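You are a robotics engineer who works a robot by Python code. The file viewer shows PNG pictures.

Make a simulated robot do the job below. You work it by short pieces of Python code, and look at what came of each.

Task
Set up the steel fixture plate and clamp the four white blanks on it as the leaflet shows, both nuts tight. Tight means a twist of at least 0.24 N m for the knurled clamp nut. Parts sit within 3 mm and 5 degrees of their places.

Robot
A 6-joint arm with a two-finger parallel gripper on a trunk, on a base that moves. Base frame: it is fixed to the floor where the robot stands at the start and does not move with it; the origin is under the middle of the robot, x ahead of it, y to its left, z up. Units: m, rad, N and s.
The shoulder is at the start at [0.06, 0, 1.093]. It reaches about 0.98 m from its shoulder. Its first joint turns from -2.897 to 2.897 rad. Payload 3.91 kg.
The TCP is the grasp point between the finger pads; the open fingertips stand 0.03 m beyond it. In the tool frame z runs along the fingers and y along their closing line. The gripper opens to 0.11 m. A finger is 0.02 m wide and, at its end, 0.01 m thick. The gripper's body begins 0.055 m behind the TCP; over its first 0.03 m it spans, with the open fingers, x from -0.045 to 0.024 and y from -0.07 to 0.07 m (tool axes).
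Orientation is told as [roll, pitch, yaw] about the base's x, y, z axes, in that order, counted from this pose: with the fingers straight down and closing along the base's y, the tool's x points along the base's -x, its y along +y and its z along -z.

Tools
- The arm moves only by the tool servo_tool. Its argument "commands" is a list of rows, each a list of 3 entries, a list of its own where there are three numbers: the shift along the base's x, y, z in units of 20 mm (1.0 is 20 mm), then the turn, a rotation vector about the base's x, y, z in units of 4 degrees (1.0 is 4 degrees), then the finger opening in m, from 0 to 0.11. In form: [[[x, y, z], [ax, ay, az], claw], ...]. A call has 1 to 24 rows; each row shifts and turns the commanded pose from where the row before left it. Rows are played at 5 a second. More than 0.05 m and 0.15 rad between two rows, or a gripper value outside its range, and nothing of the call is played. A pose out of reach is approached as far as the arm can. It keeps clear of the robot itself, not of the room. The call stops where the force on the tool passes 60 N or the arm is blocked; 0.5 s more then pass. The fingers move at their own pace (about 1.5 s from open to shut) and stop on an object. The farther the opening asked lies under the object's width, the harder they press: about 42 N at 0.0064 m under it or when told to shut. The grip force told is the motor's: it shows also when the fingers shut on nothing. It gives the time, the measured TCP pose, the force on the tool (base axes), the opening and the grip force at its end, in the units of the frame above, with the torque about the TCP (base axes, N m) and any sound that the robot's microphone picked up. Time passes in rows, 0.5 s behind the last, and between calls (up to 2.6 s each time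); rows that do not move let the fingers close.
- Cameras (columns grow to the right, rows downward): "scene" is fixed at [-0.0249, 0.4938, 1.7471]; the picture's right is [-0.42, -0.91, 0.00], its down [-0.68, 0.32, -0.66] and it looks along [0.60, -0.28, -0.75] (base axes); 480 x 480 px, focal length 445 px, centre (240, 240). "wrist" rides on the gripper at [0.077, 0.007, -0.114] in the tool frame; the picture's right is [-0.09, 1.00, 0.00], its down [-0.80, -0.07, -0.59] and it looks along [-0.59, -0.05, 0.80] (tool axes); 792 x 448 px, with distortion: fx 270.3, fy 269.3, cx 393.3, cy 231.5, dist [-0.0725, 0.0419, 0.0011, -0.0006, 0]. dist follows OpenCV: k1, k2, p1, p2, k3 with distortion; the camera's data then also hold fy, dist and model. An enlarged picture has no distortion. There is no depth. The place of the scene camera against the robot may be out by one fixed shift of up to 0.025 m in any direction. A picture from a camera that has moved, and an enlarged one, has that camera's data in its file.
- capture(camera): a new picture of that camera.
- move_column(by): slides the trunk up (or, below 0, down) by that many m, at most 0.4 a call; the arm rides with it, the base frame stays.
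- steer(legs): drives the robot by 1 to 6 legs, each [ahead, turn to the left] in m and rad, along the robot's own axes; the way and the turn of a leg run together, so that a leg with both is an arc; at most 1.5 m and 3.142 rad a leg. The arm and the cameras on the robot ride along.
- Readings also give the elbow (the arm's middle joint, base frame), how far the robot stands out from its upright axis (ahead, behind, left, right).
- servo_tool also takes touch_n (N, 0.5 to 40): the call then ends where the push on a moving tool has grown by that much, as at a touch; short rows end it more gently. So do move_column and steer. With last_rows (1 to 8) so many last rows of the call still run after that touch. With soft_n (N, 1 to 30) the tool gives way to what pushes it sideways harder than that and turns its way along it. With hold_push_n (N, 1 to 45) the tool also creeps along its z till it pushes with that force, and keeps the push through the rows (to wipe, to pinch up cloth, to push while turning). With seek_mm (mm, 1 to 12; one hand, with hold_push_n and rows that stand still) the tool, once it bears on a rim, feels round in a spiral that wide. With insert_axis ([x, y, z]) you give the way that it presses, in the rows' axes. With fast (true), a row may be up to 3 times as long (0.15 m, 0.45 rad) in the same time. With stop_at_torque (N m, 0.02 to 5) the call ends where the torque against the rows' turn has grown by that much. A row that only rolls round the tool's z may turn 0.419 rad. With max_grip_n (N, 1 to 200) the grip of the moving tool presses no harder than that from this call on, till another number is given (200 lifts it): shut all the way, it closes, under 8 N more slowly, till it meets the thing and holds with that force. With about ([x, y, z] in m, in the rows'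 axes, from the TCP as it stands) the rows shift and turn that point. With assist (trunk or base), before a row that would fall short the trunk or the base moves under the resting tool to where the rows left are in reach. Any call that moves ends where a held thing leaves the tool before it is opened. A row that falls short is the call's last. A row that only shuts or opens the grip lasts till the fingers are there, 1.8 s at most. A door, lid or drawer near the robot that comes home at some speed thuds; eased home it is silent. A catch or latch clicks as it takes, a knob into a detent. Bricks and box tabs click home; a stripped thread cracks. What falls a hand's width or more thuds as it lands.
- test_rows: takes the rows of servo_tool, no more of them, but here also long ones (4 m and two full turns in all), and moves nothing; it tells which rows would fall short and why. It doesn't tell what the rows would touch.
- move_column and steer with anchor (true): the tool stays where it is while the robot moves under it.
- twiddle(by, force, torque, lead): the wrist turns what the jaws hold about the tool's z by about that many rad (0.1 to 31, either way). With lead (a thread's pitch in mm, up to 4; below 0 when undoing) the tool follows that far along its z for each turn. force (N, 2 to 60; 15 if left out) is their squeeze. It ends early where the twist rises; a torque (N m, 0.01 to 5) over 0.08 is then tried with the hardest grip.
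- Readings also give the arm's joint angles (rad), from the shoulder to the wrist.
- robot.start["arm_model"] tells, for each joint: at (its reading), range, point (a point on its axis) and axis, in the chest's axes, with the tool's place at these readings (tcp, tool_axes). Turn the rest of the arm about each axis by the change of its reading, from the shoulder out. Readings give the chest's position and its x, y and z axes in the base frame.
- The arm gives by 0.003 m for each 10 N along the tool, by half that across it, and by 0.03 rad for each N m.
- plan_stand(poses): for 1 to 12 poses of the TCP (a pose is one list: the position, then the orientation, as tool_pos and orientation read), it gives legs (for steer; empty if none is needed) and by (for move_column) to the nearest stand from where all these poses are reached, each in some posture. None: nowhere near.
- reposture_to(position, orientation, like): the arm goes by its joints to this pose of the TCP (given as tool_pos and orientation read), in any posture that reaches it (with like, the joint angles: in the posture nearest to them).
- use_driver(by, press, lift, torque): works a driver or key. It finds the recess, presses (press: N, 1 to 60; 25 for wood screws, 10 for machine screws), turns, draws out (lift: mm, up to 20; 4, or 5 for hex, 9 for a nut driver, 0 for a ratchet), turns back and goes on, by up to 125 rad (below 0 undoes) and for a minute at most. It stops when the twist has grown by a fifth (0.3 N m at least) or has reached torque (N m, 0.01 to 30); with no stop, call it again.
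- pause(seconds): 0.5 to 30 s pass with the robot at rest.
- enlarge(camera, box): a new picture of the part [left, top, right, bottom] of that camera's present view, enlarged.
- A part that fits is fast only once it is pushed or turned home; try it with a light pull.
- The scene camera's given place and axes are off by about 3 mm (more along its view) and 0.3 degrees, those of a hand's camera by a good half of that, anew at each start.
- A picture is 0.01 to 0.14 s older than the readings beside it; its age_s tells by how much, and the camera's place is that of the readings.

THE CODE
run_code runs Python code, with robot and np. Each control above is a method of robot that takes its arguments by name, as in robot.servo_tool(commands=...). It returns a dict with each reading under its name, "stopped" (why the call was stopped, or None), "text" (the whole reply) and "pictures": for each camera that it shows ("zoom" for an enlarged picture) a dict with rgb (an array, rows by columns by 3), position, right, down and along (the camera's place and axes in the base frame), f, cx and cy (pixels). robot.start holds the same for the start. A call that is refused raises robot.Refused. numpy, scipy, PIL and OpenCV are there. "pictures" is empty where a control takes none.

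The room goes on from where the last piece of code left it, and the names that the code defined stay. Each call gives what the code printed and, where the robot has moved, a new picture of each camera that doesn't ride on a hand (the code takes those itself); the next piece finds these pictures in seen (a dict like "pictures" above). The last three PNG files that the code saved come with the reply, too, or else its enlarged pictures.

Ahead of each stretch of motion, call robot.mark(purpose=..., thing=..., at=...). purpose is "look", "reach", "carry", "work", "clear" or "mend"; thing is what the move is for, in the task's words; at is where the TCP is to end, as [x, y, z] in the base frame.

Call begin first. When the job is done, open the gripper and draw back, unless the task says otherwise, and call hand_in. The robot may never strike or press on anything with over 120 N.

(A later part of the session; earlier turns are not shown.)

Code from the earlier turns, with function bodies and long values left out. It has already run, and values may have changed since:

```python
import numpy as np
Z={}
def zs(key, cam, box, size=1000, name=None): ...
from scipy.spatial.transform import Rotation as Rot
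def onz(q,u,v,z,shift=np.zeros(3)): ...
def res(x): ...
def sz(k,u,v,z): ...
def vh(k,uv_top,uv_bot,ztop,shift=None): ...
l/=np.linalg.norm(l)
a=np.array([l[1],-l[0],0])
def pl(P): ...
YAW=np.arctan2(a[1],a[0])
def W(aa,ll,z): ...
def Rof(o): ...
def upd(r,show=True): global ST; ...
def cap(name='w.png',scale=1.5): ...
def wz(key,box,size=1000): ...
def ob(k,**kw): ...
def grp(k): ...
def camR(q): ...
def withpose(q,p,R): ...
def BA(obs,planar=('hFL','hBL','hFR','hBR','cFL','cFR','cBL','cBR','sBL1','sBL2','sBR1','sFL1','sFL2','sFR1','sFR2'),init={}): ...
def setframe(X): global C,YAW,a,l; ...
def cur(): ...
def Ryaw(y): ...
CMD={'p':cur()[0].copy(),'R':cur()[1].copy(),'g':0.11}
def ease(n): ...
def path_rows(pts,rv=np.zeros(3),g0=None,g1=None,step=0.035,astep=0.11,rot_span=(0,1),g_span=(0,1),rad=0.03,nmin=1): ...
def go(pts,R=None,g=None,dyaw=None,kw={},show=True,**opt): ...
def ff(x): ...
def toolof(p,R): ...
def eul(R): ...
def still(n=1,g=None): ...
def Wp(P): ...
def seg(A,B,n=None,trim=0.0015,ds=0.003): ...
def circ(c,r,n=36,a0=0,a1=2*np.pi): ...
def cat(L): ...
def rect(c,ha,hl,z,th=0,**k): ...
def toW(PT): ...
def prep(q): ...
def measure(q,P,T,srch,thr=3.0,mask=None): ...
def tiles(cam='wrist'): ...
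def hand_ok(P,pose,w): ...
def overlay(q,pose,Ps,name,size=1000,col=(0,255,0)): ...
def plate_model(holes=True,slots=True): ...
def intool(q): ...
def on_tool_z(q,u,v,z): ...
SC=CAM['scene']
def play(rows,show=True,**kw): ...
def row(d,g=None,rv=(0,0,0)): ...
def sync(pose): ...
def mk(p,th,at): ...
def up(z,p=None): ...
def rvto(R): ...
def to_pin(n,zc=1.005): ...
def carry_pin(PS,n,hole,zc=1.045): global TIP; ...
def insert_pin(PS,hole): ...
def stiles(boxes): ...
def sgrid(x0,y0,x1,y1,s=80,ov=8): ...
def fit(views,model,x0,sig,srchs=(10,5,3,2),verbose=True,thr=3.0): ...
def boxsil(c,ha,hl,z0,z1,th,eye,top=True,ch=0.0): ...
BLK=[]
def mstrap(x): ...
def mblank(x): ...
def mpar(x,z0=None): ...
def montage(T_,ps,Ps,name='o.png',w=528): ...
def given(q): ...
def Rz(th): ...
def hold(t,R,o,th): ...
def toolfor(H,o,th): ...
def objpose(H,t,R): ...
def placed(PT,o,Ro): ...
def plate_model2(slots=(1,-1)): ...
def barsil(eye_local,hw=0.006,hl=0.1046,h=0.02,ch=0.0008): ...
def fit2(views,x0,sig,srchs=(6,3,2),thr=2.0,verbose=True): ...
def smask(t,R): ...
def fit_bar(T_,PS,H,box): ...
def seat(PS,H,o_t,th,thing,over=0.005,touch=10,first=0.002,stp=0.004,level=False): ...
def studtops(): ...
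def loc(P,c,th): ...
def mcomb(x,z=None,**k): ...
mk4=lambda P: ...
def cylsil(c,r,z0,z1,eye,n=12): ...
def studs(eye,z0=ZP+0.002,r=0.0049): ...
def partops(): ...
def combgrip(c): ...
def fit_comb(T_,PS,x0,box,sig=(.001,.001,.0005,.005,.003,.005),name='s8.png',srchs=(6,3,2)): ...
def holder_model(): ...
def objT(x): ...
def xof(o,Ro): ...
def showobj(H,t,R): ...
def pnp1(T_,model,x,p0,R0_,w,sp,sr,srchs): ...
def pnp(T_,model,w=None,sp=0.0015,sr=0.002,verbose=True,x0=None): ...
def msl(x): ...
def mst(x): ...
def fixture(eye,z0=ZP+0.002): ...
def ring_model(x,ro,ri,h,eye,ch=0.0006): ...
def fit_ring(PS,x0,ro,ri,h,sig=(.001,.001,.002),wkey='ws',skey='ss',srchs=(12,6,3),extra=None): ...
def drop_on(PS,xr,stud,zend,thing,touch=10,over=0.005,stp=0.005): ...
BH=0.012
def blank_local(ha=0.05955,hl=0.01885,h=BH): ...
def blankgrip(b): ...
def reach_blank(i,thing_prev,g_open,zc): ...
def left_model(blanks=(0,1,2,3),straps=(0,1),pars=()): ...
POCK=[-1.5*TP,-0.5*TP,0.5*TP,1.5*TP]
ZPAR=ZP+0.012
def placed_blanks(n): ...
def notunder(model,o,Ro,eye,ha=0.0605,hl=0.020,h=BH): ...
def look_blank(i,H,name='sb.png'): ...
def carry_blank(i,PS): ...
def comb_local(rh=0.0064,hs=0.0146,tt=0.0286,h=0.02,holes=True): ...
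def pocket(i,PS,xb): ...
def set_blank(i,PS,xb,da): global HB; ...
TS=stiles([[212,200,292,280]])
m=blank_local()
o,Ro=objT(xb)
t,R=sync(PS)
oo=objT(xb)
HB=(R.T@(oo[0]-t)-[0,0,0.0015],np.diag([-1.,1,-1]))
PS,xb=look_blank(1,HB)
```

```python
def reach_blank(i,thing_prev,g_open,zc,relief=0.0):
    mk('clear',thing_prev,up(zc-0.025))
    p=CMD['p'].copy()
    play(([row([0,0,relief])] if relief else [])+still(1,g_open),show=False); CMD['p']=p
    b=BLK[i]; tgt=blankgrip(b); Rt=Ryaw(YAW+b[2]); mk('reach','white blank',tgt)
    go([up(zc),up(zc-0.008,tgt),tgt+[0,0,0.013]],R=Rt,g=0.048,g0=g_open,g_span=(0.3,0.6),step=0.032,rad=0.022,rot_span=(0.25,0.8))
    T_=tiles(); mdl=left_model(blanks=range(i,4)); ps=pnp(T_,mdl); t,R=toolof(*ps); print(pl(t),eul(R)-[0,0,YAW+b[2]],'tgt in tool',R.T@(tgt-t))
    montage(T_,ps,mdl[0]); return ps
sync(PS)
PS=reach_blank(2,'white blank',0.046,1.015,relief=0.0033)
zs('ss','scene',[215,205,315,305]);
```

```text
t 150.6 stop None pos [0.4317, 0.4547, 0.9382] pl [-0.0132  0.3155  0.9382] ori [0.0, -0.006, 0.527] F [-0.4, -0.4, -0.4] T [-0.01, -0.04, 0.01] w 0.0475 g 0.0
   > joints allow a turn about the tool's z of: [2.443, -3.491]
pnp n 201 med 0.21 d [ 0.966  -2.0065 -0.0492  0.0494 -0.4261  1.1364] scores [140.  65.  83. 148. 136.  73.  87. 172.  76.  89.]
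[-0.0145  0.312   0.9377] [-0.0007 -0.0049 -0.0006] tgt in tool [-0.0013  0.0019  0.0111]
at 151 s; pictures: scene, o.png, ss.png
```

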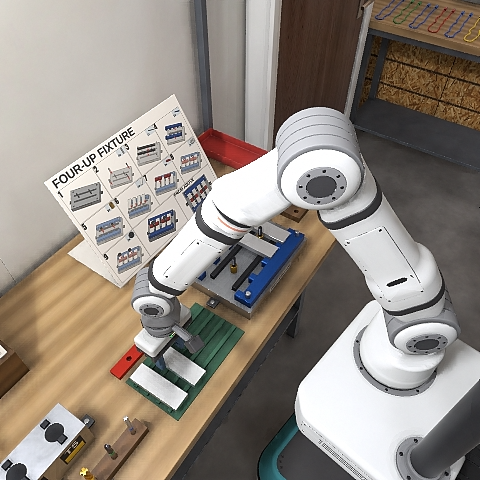

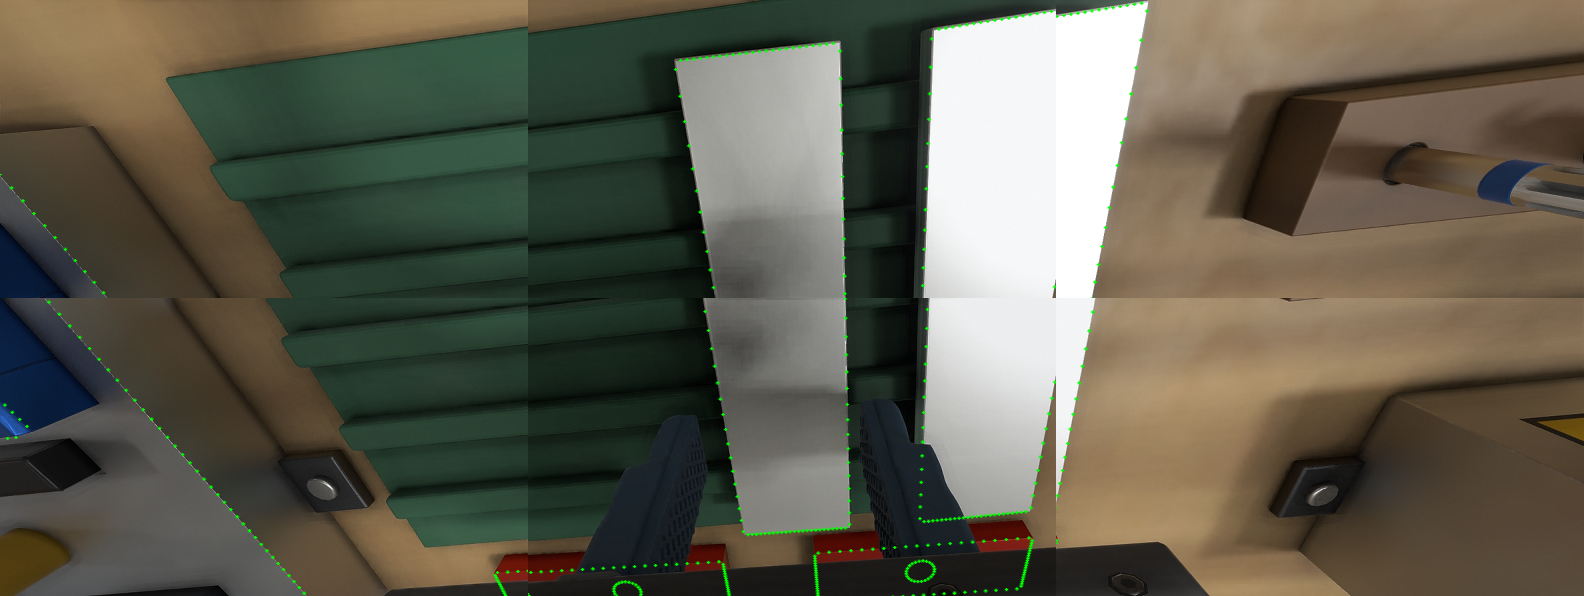

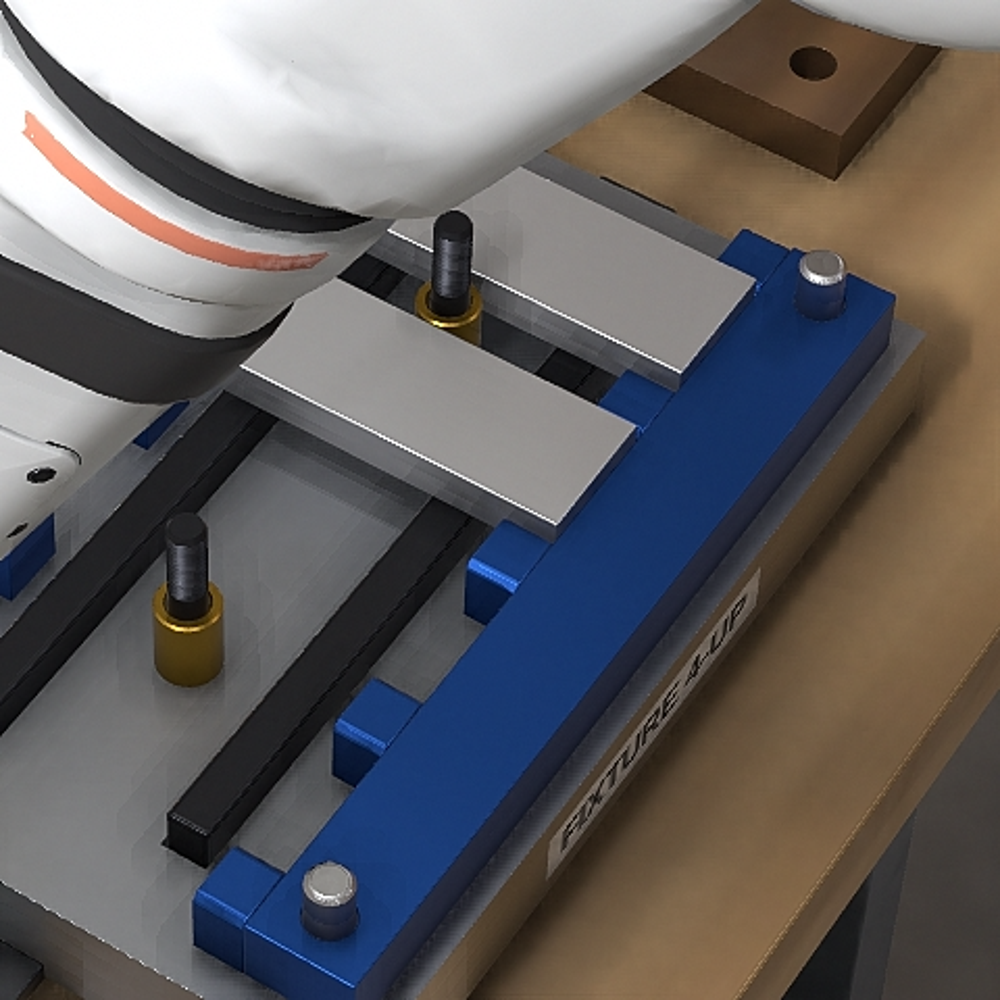

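```python
TILT=-0.035
def carry_blank(i,PS):
    t,R=sync(PS); b=BLK[i]; tgt=blankgrip(b); Rt=Ryaw(YAW+b[2]); d=tgt-t; mk('reach','white blank',tgt)
    play([row(d*0.6,rv=rvto(Rt)*0.6),row(d*0.4),row([0,0,0]),row([0,0,0],0.0)])
    H=(np.array([0.022,0,0.0335]),np.diag([-1.,1,-1]))
    Rt=Rot.from_rotvec(TILT*l).as_matrix()@Ryaw(YAW); tgt=W(0.0003,POCK[i],0.9385)-Rt@H[0]; mk('carry','white blank',tgt)
    zc=1.014
    go([up(zc),up(zc,tgt),tgt],R=Rt,step=0.03,rad=0.02,rot_span=(0.25,0.8))
    return H
HB=carry_blank(2,PS)
PS,xb=look_blank(2,HB)
da=pocket(2,PS,xb)
o,Ro=objT(xb); print([pl(o+Ro@[s*0.0598,0,z]) for s in(1,-1) for z in (0,BH)])
```

```text
t 152.1 stop None pos [0.4314, 0.4558, 0.9267] pl [-0.0128  0.3166  0.9267] ori [0.0, -0.008, 0.527] F [-0.3, 0.5, -0.4] T [0.02, -0.02, 0.01] w 0.0375 g 41.5
   > mean force: [-0.14, -0.03, -0.16]
   > joints allow a turn about the tool's z of: [2.443, -3.491]
t 155.5 stop None pos [0.6093, 0.23, 0.9728] pl [0.0233 0.0315 0.9728] ori [0.006, -0.039, 0.537] F [-0.3, 0.4, -0.8] T [0.04, -0.01, -0.02] w 0.0375 g 41.8
   > joints allow a turn about the tool's z of: [2.967, -2.793]
pnp n 255 med 0.21 d [-0.1659  0.8375  0.3984 -0.7221 -0.888  -0.7903] scores [183. 181. 188. 190. 196. 180. 185. 186. 180. 190.]
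obj [ 0.0004  0.0306  0.9388  0.0011 -0.0367 -0.0057]
fit n [32, 25, 45] med 0.3 [-0.      0.0306  0.9398  0.001  -0.0363  0.0003]
pocket [-61.1625  60.1496] blank [-59.5716  59.433 ]
[array([0.0597, 0.0307, 0.942 ]), array([0.0593, 0.0306, 0.9539]), array([-0.0598,  0.0306,  0.9376]), array([-0.0602,  0.0306,  0.9496])]
at 155 s; pictures: scene, o.png, sb.png, pk.png
```

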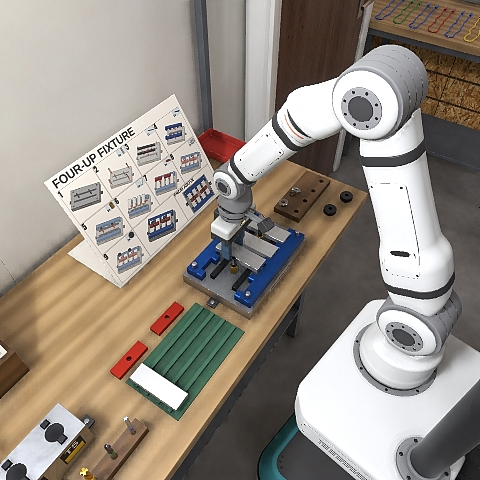

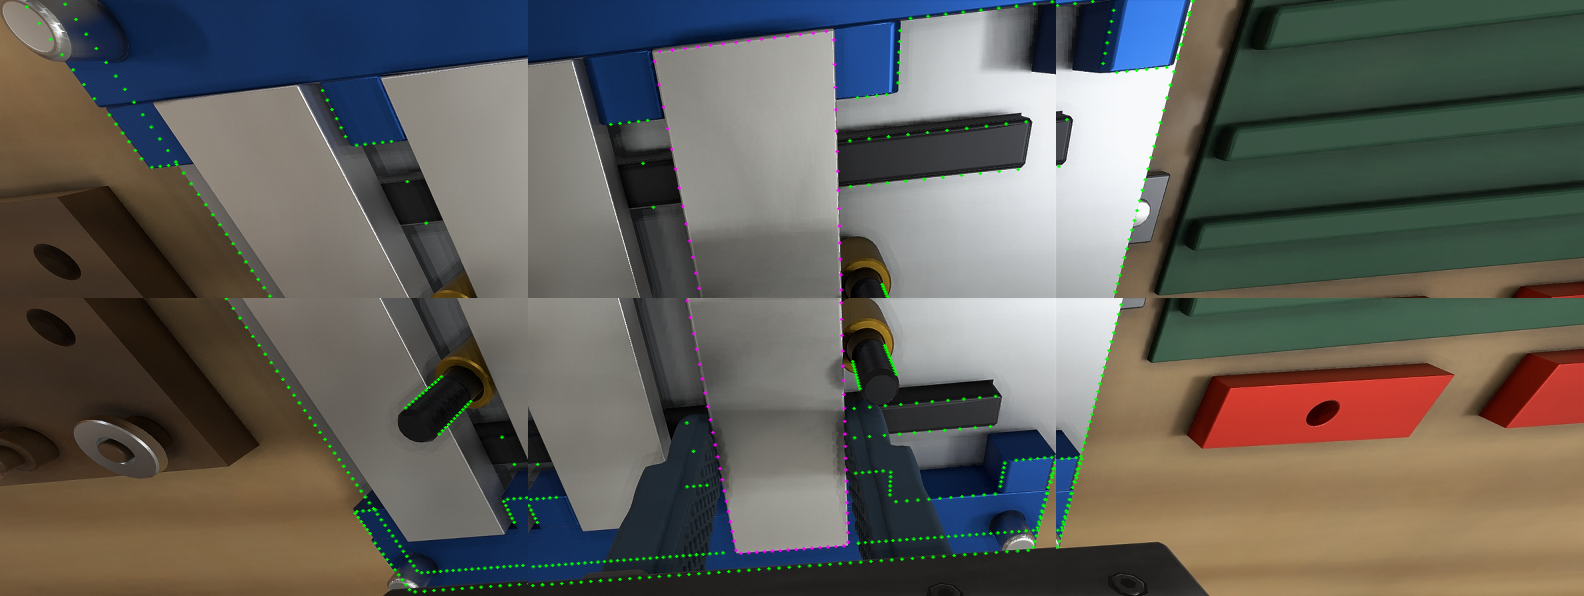

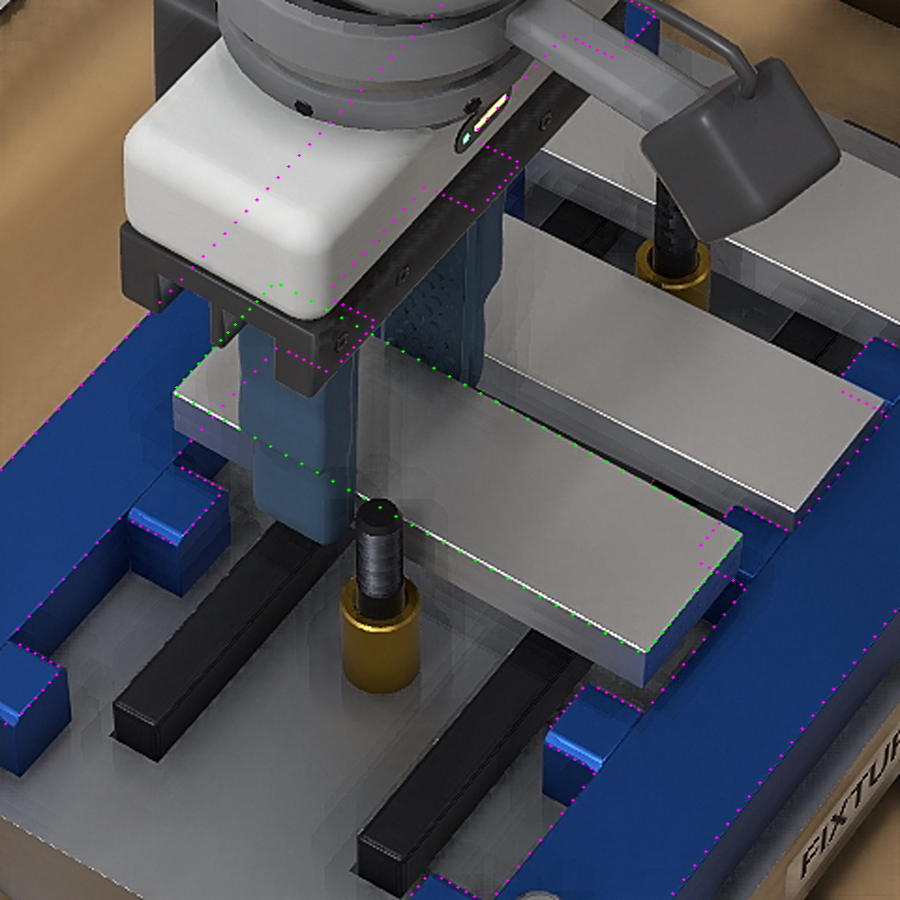

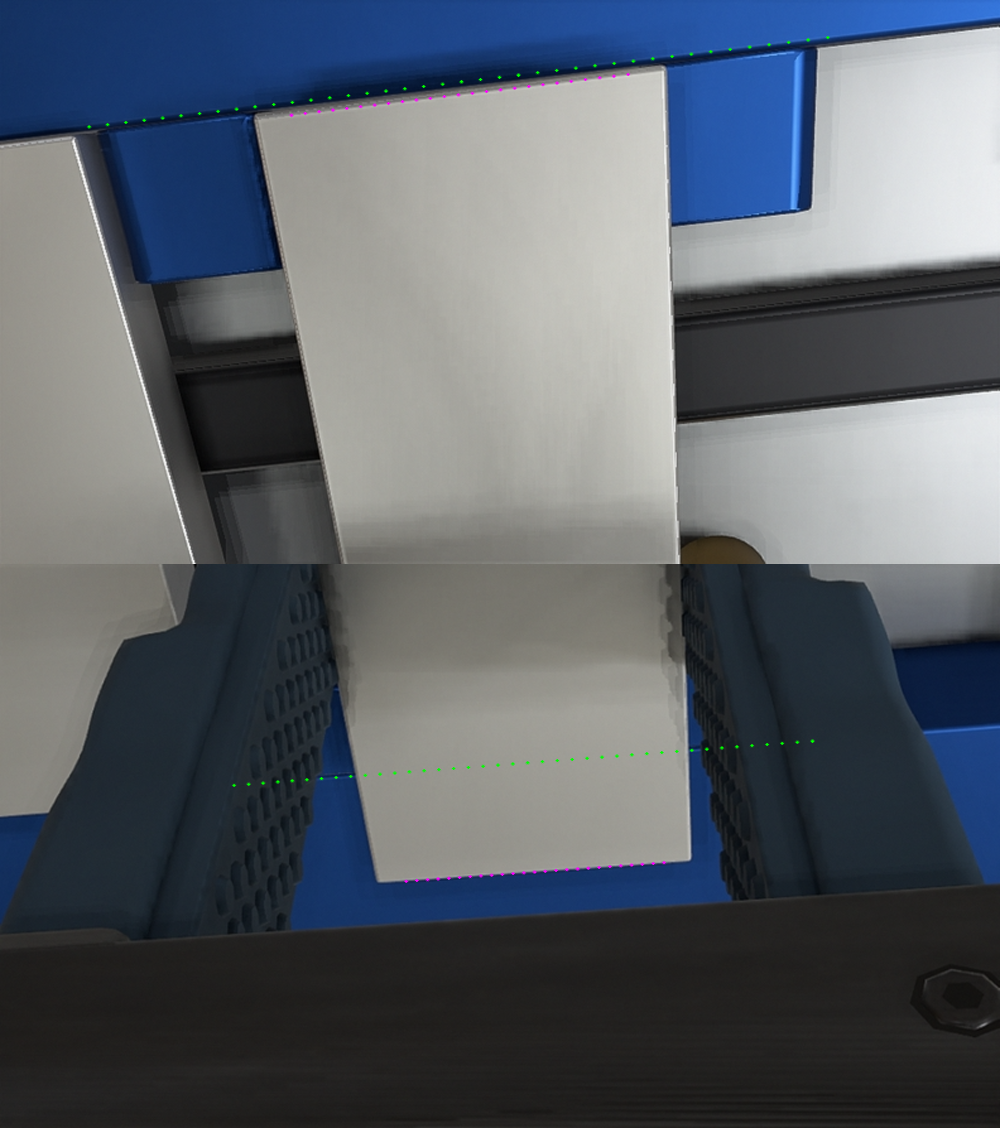

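```python
def set_blank(i,PS,xb,face=-0.0607):
    global HB
    t,R=sync(PS); o,Ro=objT(xb); HB=(R.T@(o-t),R.T@Ro)
    front=pl(o+Ro@[-0.0598,0,0])[0]; gap=front-face
    da=0 if 0.0007<gap<0.0016 else 0.0011-gap; gap+=da
    rz=np.array([0,0,-xb[5]*0.6]) if abs(xb[5])>0.008 else np.zeros(3)
    d1=da*a+(POCK[i]+0.0001-xb[1])*0.9*l+np.cross(rz,t-o); dz=0.9302-xb[2]
    rv=-xb[4]*l; du=np.cross(rv,t-o)
    mk('carry','white blank',t+d1+du+[0,0,ZPAR-xb[2]]); print('gap',gap,'d1',d1)
    rows=[row(d1+[0,0,-0.002],rv=rz),row([0,0,(dz+0.002)/2]),row([0,0,(dz+0.002)/2]),row(-(gap+0.0003)*a),row([0,0,-0.002]),row([0,0,-0.0025]),row(du*0.5+[0,0,-0.001],rv=rv*0.5),row(du*0.5+[0,0,-0.001],rv=rv*0.5)]+[row([0,0,-0.002]) for _ in range(3)]
    play(rows,touch_n=10)
    return look_blank(i,HB)
PS,xb=set_blank(2,PS,xb)
```

```text
gap 0.0009013542177019468 d1 [ 0.0007 -0.0012  0.    ]
t 158.3 stop stopped in row 11: the force on the tool changed by as much as was asked; the commanded pose now lies on the row's line, as far along as the tool got pos [0.6093, 0.2286, 0.9562] pl [0.0226 0.0303 0.9562] ori [0.003, -0.007, 0.539] F [-0.8, 0.1, -1.8] T [-0.03, -0.04, 0.02] w 0.0375 g 42.0
   > joints allow a turn about the tool's z of: [2.967, -2.793]
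   > stopped in row 11: the force on the tool changed by as much as was asked; the commanded pose now lies on the row's line, as far along as the tool got
pnp n 162 med 0.15 d [ 0.1105  1.1107  0.2017 -0.5506 -1.0174 -1.3591] scores [124. 128. 125. 133. 127.  95. 121. 124. 129. 126.]
obj [ 0.0002  0.0293  0.9233  0.0001 -0.0051  0.0012]
fit n [31, 29, 51] med 0.39 [ 0.0002  0.0293  0.9234 -0.0008 -0.0066  0.001 ]
at 158 s; pictures: scene, o.png, sb.png
```

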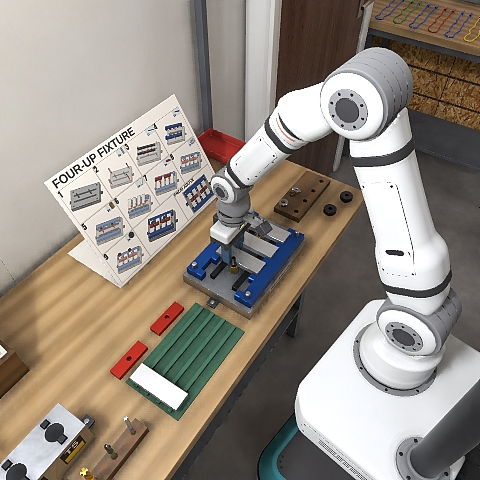

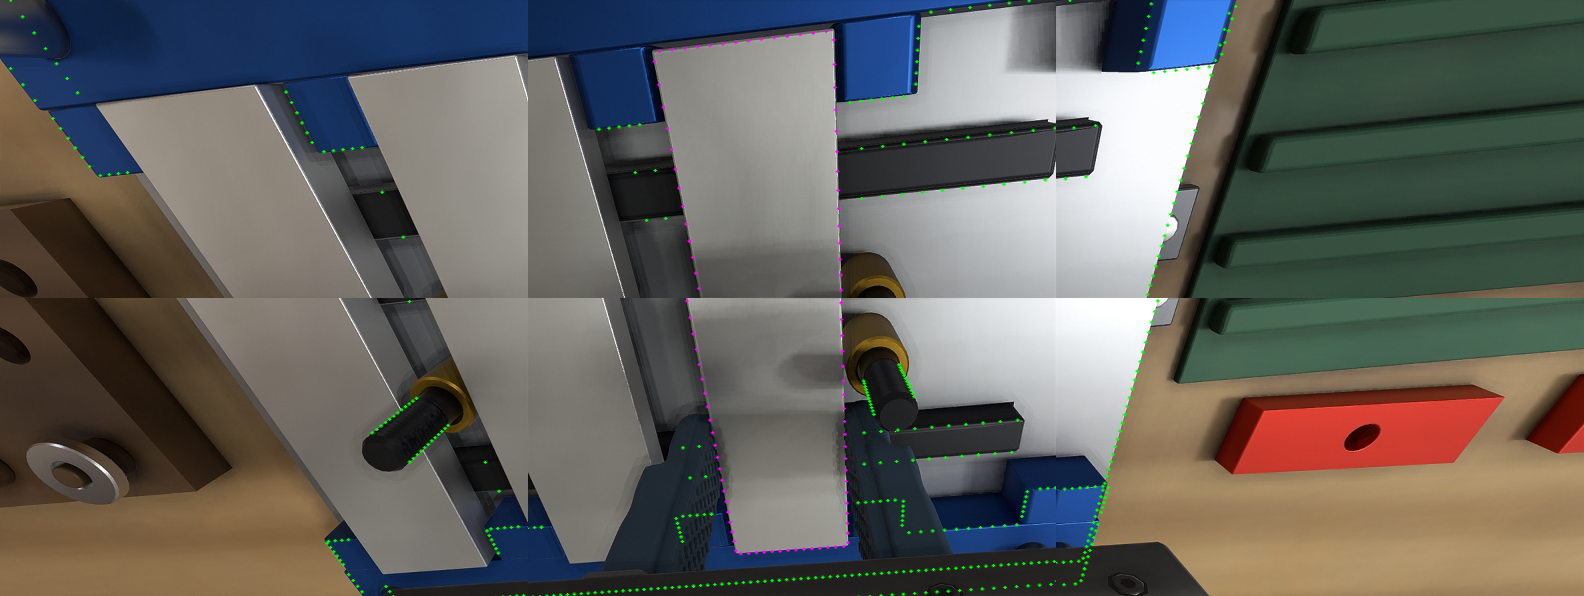

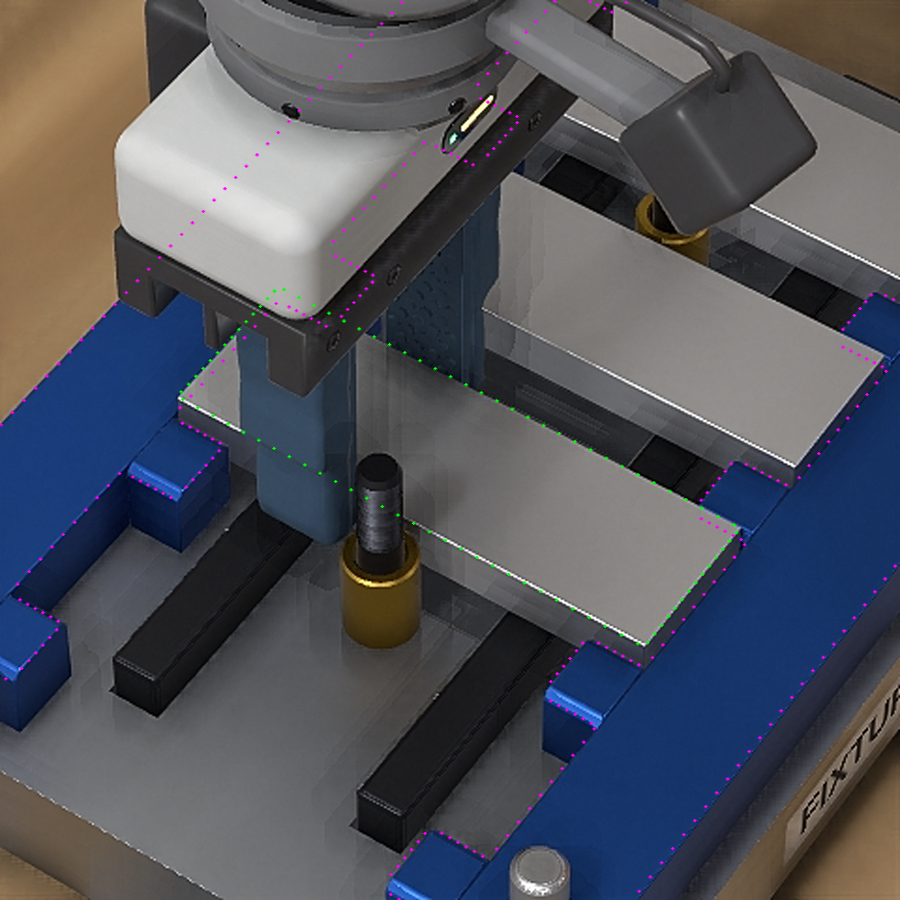

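```python
print('mill',pl(onz(withpose(Z['s6b'],*SC),188,950,0.90)))
sync(PS)
PS=reach_blank(3,'white blank',0.046,1.015)
```

```text
mill [-0.0537  0.4682  0.9   ]
t 162.5 stop None pos [0.3996, 0.5074, 0.9393] pl [-0.0135  0.3773  0.9393] ori [0.003, 0.003, 0.561] F [0.0, 0.7, 0.4] T [0.01, -0.01, 0.02] w 0.0473 g 0.1
   > joints allow a turn about the tool's z of: [2.269, -3.665]
pnp n 113 med 0.17 d [ 1.1395 -1.6899  0.4062 -3.3157 -1.3218  0.4017] scores [ 97.  38.  97.  98.  56.  36.  38.  93. 103.  41.]
[-0.0143  0.3736  0.9389] [ 0.0005  0.0062 -0.0029] tgt in tool [-0.0012  0.0011  0.0123]
at 163 s; pictures: scene, o.png
```

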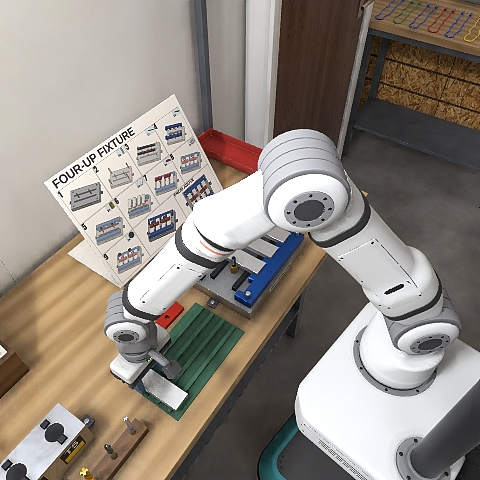

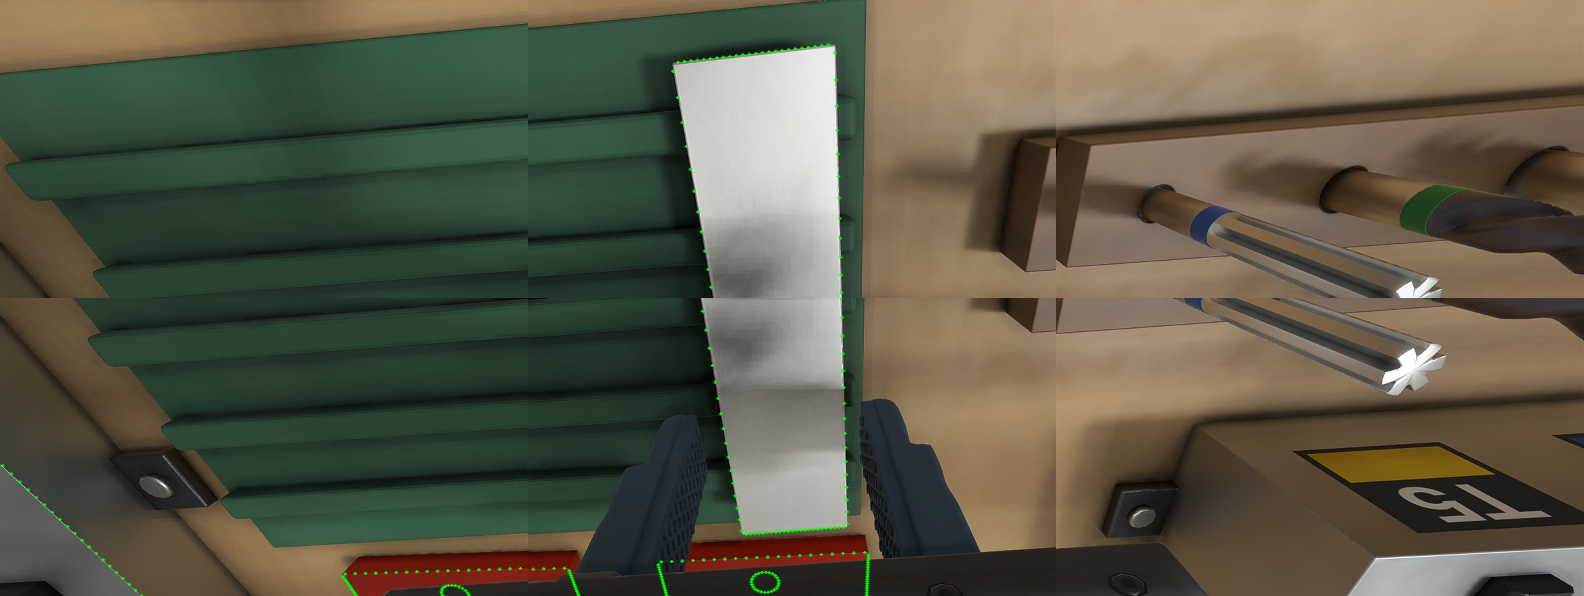

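```python
HB=carry_blank(3,PS)
PS,xb=look_blank(3,HB)
da=pocket(3,PS,xb)
o,Ro=objT(xb); print([pl(o+Ro@[s*0.0598,0,z]) for s in(1,-1) for z in (0,BH)])
```

```text
t 164.0 stop None pos [0.4008, 0.5099, 0.9274] pl [-0.0112  0.3788  0.9274] ori [0.003, 0.007, 0.57] F [-0.9, -0.6, 2.1] T [0.04, -0.04, 0.01] w 0.0374 g 42.4
   > mean force: [0.21, -0.2, 0.33]
   > joints allow a turn about the tool's z of: [2.269, -3.665]
t 167.3 stop None pos [0.5783, 0.2801, 0.9731] pl [0.0226 0.0904 0.9731] ori [0.002, -0.038, 0.549] F [-1.3, 0.5, -1.7] T [-0.01, -0.01, 0.03] w 0.0374 g 42.5
   > joints allow a turn about the tool's z of: [2.967, -2.967]
pnp n 142 med 0.24 d [ 1.2359  0.6961 -0.3112  0.0113 -0.4474 -2.1954] scores [107. 112. 117. 113. 119. 102. 114.  68. 109. 115.]
obj [ 0.0004  0.0876  0.9386  0.002  -0.0362  0.0024]
fit n [36, 23, 46] med 0.41 [ 0.0001  0.0877  0.938   0.0002 -0.0396  0.0023]
pocket [-60.9714  60.3572] blank [-59.475   60.3824]
[array([0.0598, 0.0879, 0.9404]), array([0.0594, 0.0878, 0.9523]), array([-0.0597,  0.0876,  0.9356]), array([-0.0602,  0.0876,  0.9476])]
at 167 s; pictures: scene, o.png, sb.png, pk.png
```

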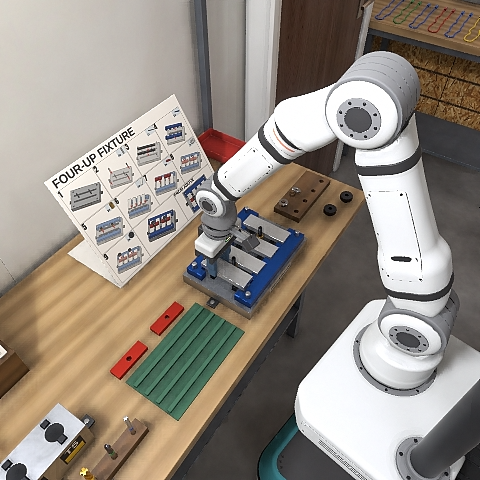

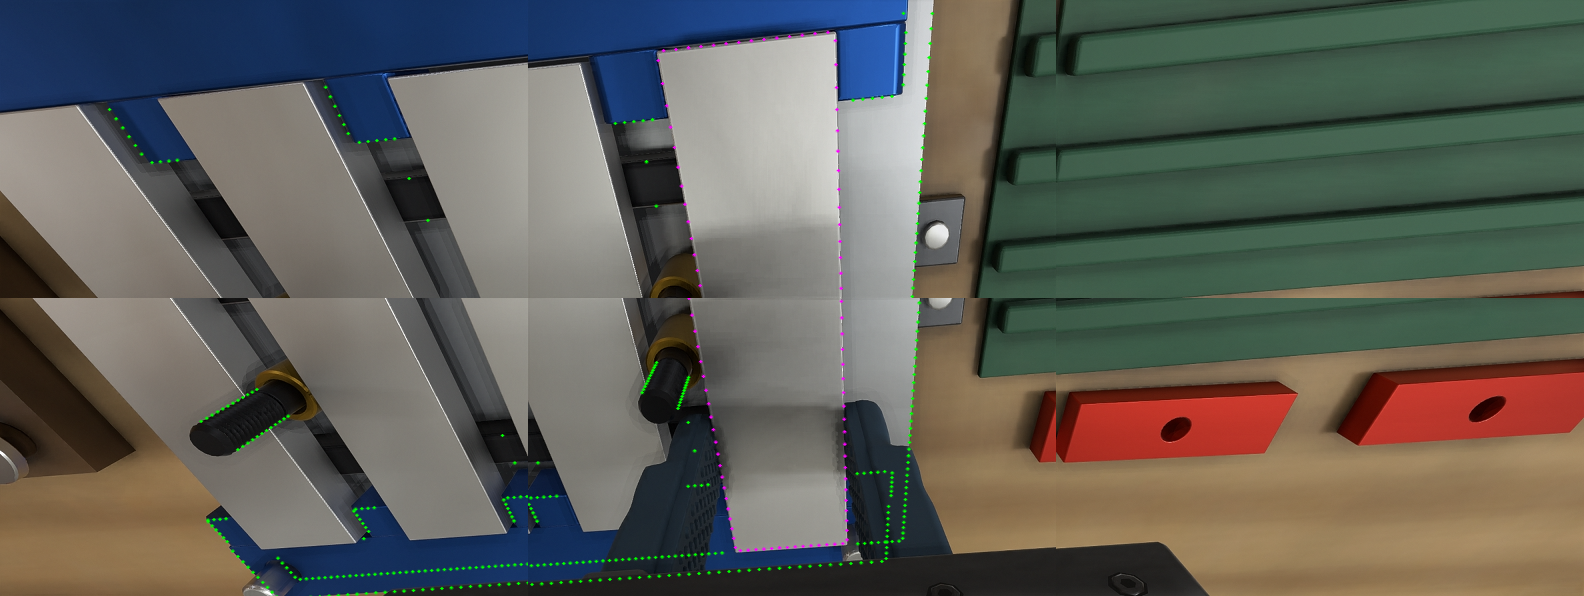

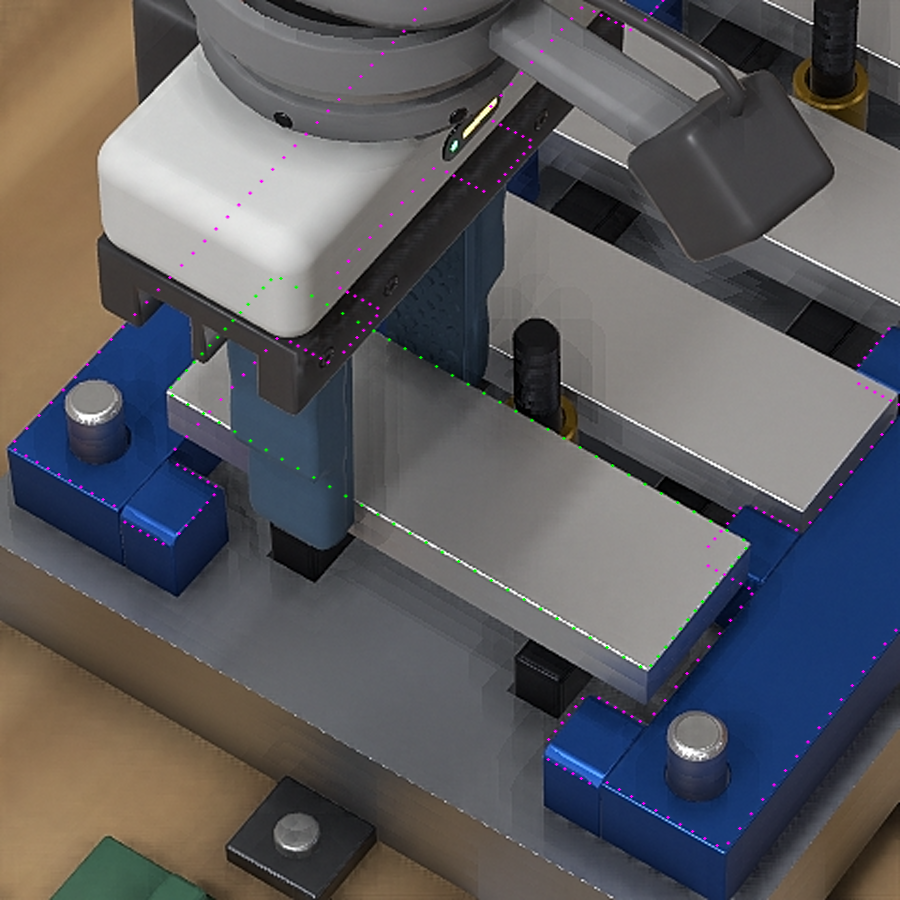

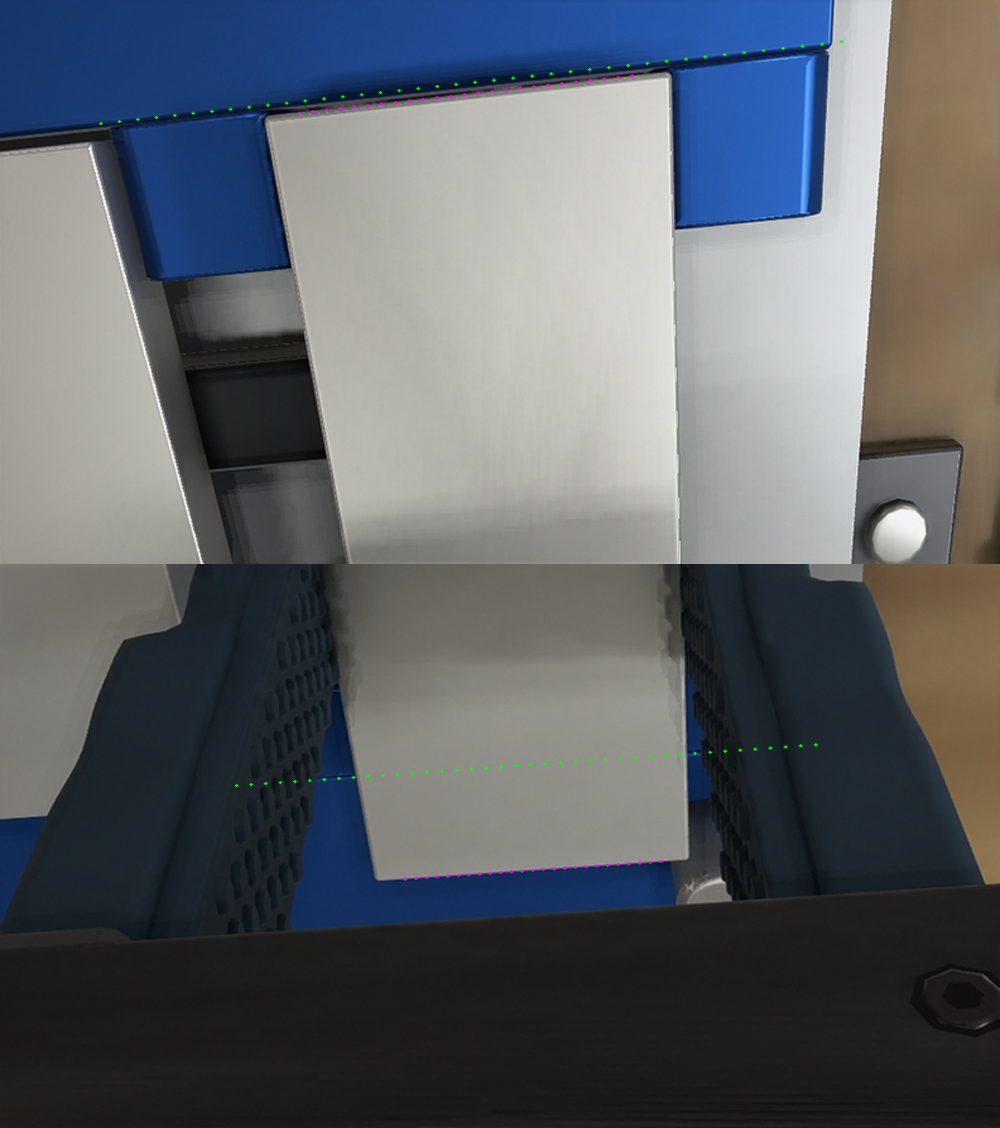

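```python
PS,xb=set_blank(3,PS,xb,face=-0.0606)
```

```text
gap 0.000919914976402196 d1 [ 0.0004 -0.0006  0.    ]
t 169.7 stop stopped in row 10: the force on the tool changed by as much as was asked; the commanded pose now lies on the row's line, as far along as the tool got pos [0.5792, 0.2801, 0.9613] pl [0.0233 0.0899 0.9613] ori [0.0, -0.006, 0.548] F [0.3, -0.1, 0.9] T [0.03, -0.07, 0.02] w 0.0374 g 42.2
   > joints allow a turn about the tool's z of: [2.967, -2.967]
   > stopped in row 10: the force on the tool changed by as much as was asked; the commanded pose now lies on the row's line, as far along as the tool got
pnp n 139 med 0.24 d [ 0.7245 -0.1989  1.6245  1.4665  1.6721 -1.6966] scores [112. 104.  15.  67. 112.  77.  72. 104. 104.  73.]
obj [ 0.      0.0872  0.927  -0.0011 -0.0079  0.0021]
fit n [22, 16, 29] med 0.49 [ 0.0002  0.0873  0.9256 -0.0011 -0.0106  0.002 ]
at 170 s; pictures: scene, o.png, sb.png
```

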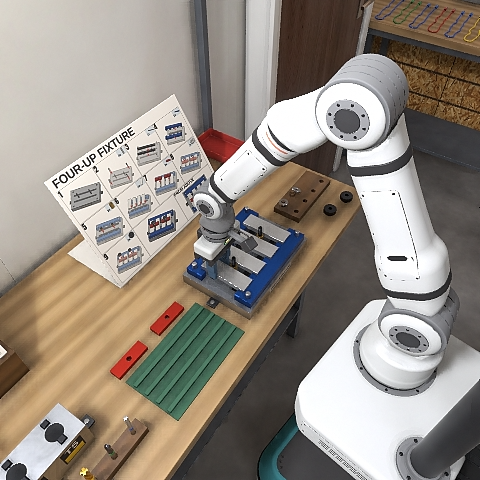

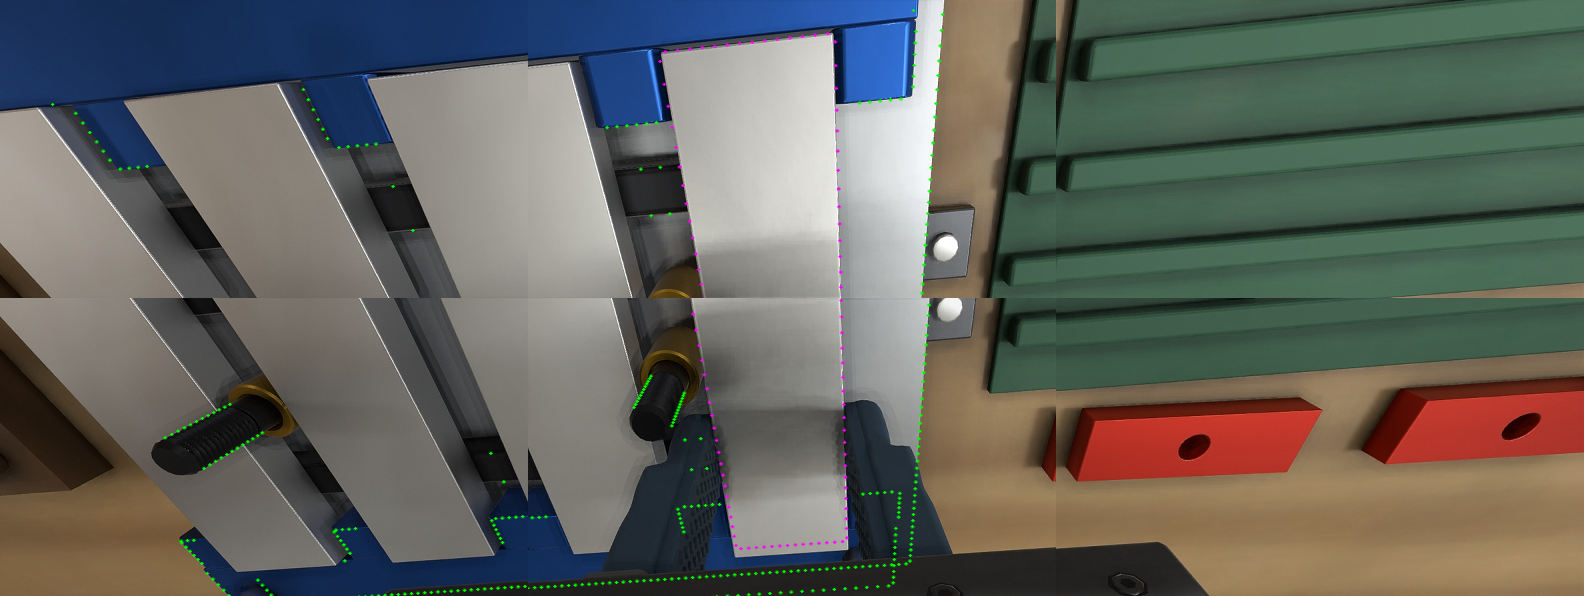

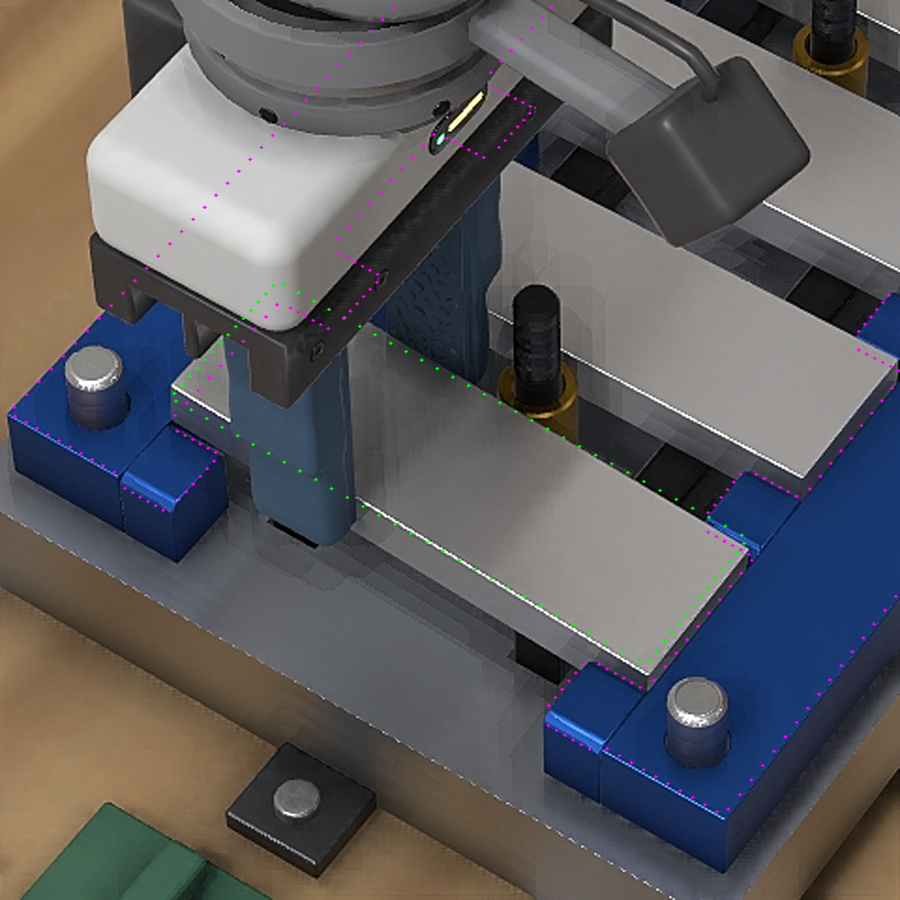

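```python
t,R=toolof(*PS); TS=stiles([[186,225,266,305]]); m=blank_local()
xb=fit2([(q,PS,m,lambda P:hand_ok(P,PS,0.04)) for q in tiles()]+[(TS[0],SC,m,smask(t,R))],[0.0008,0.0872,0.926,-0.001,-0.075,0.002],[.001,.001,.001,.003,.02,.006],srchs=(8,4,2))
o,Ro=objT(xb); print([pl(o+Ro@[s*0.0598,0,z]) for s in(1,-1) for z in (0,BH)])
room=pl(o+Ro@[-0.0598,0,0.009])[0]+0.0606; print(room)
sl=float(np.clip(room+0.0004,0.0009,0.0017))
t,R=sync(PS); mk('mend','white blank',t-[0,0,0.005]-sl*a)
play([row(-sl*a),row([0,0,0])]+[row([0,0,-0.002]) for _ in range(4)],touch_n=15)
HB=(R.T@(o-t)-[0,0,0.0015],np.diag([-1.,1,-1]))
PS,xb=look_blank(3,HB)
```

```text
fit n [0, 34, 0, 0, 29, 0, 51] med 0.26 [ 0.0007  0.0871  0.9259 -0.0022 -0.0838  0.0039]
[array([0.0603, 0.0874, 0.9309]), array([0.0593, 0.0874, 0.9428]), array([-0.0589,  0.0869,  0.9209]), array([-0.0599,  0.0869,  0.9328])]
0.0009786081542135366
t 171.3 stop None pos [0.5799, 0.2801, 0.9568] pl [0.0239 0.0896 0.9568] ori [0.004, 0.011, 0.547] F [1.0, 1.8, 5.3] T [-0.13, 0.23, 0.01] w 0.0374 g 42.2
   > joints allow a turn about the tool's z of: [2.967, -2.967]
pnp n 132 med 0.3 d [ 1.495   0.7414 -0.4365  0.452   0.9225 -1.7905] scores [ 90. 104.  48.  47.  93.  58. 100.  61. 101. 102.]
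obj [-0.0002  0.0869  0.9228  0.0049  0.0122  0.0004]
fit n [34, 21, 40] med 0.33 [-0.001   0.0869  0.9226  0.0031  0.0089  0.0011]
at 171 s; pictures: scene, o.png, sb.png
```

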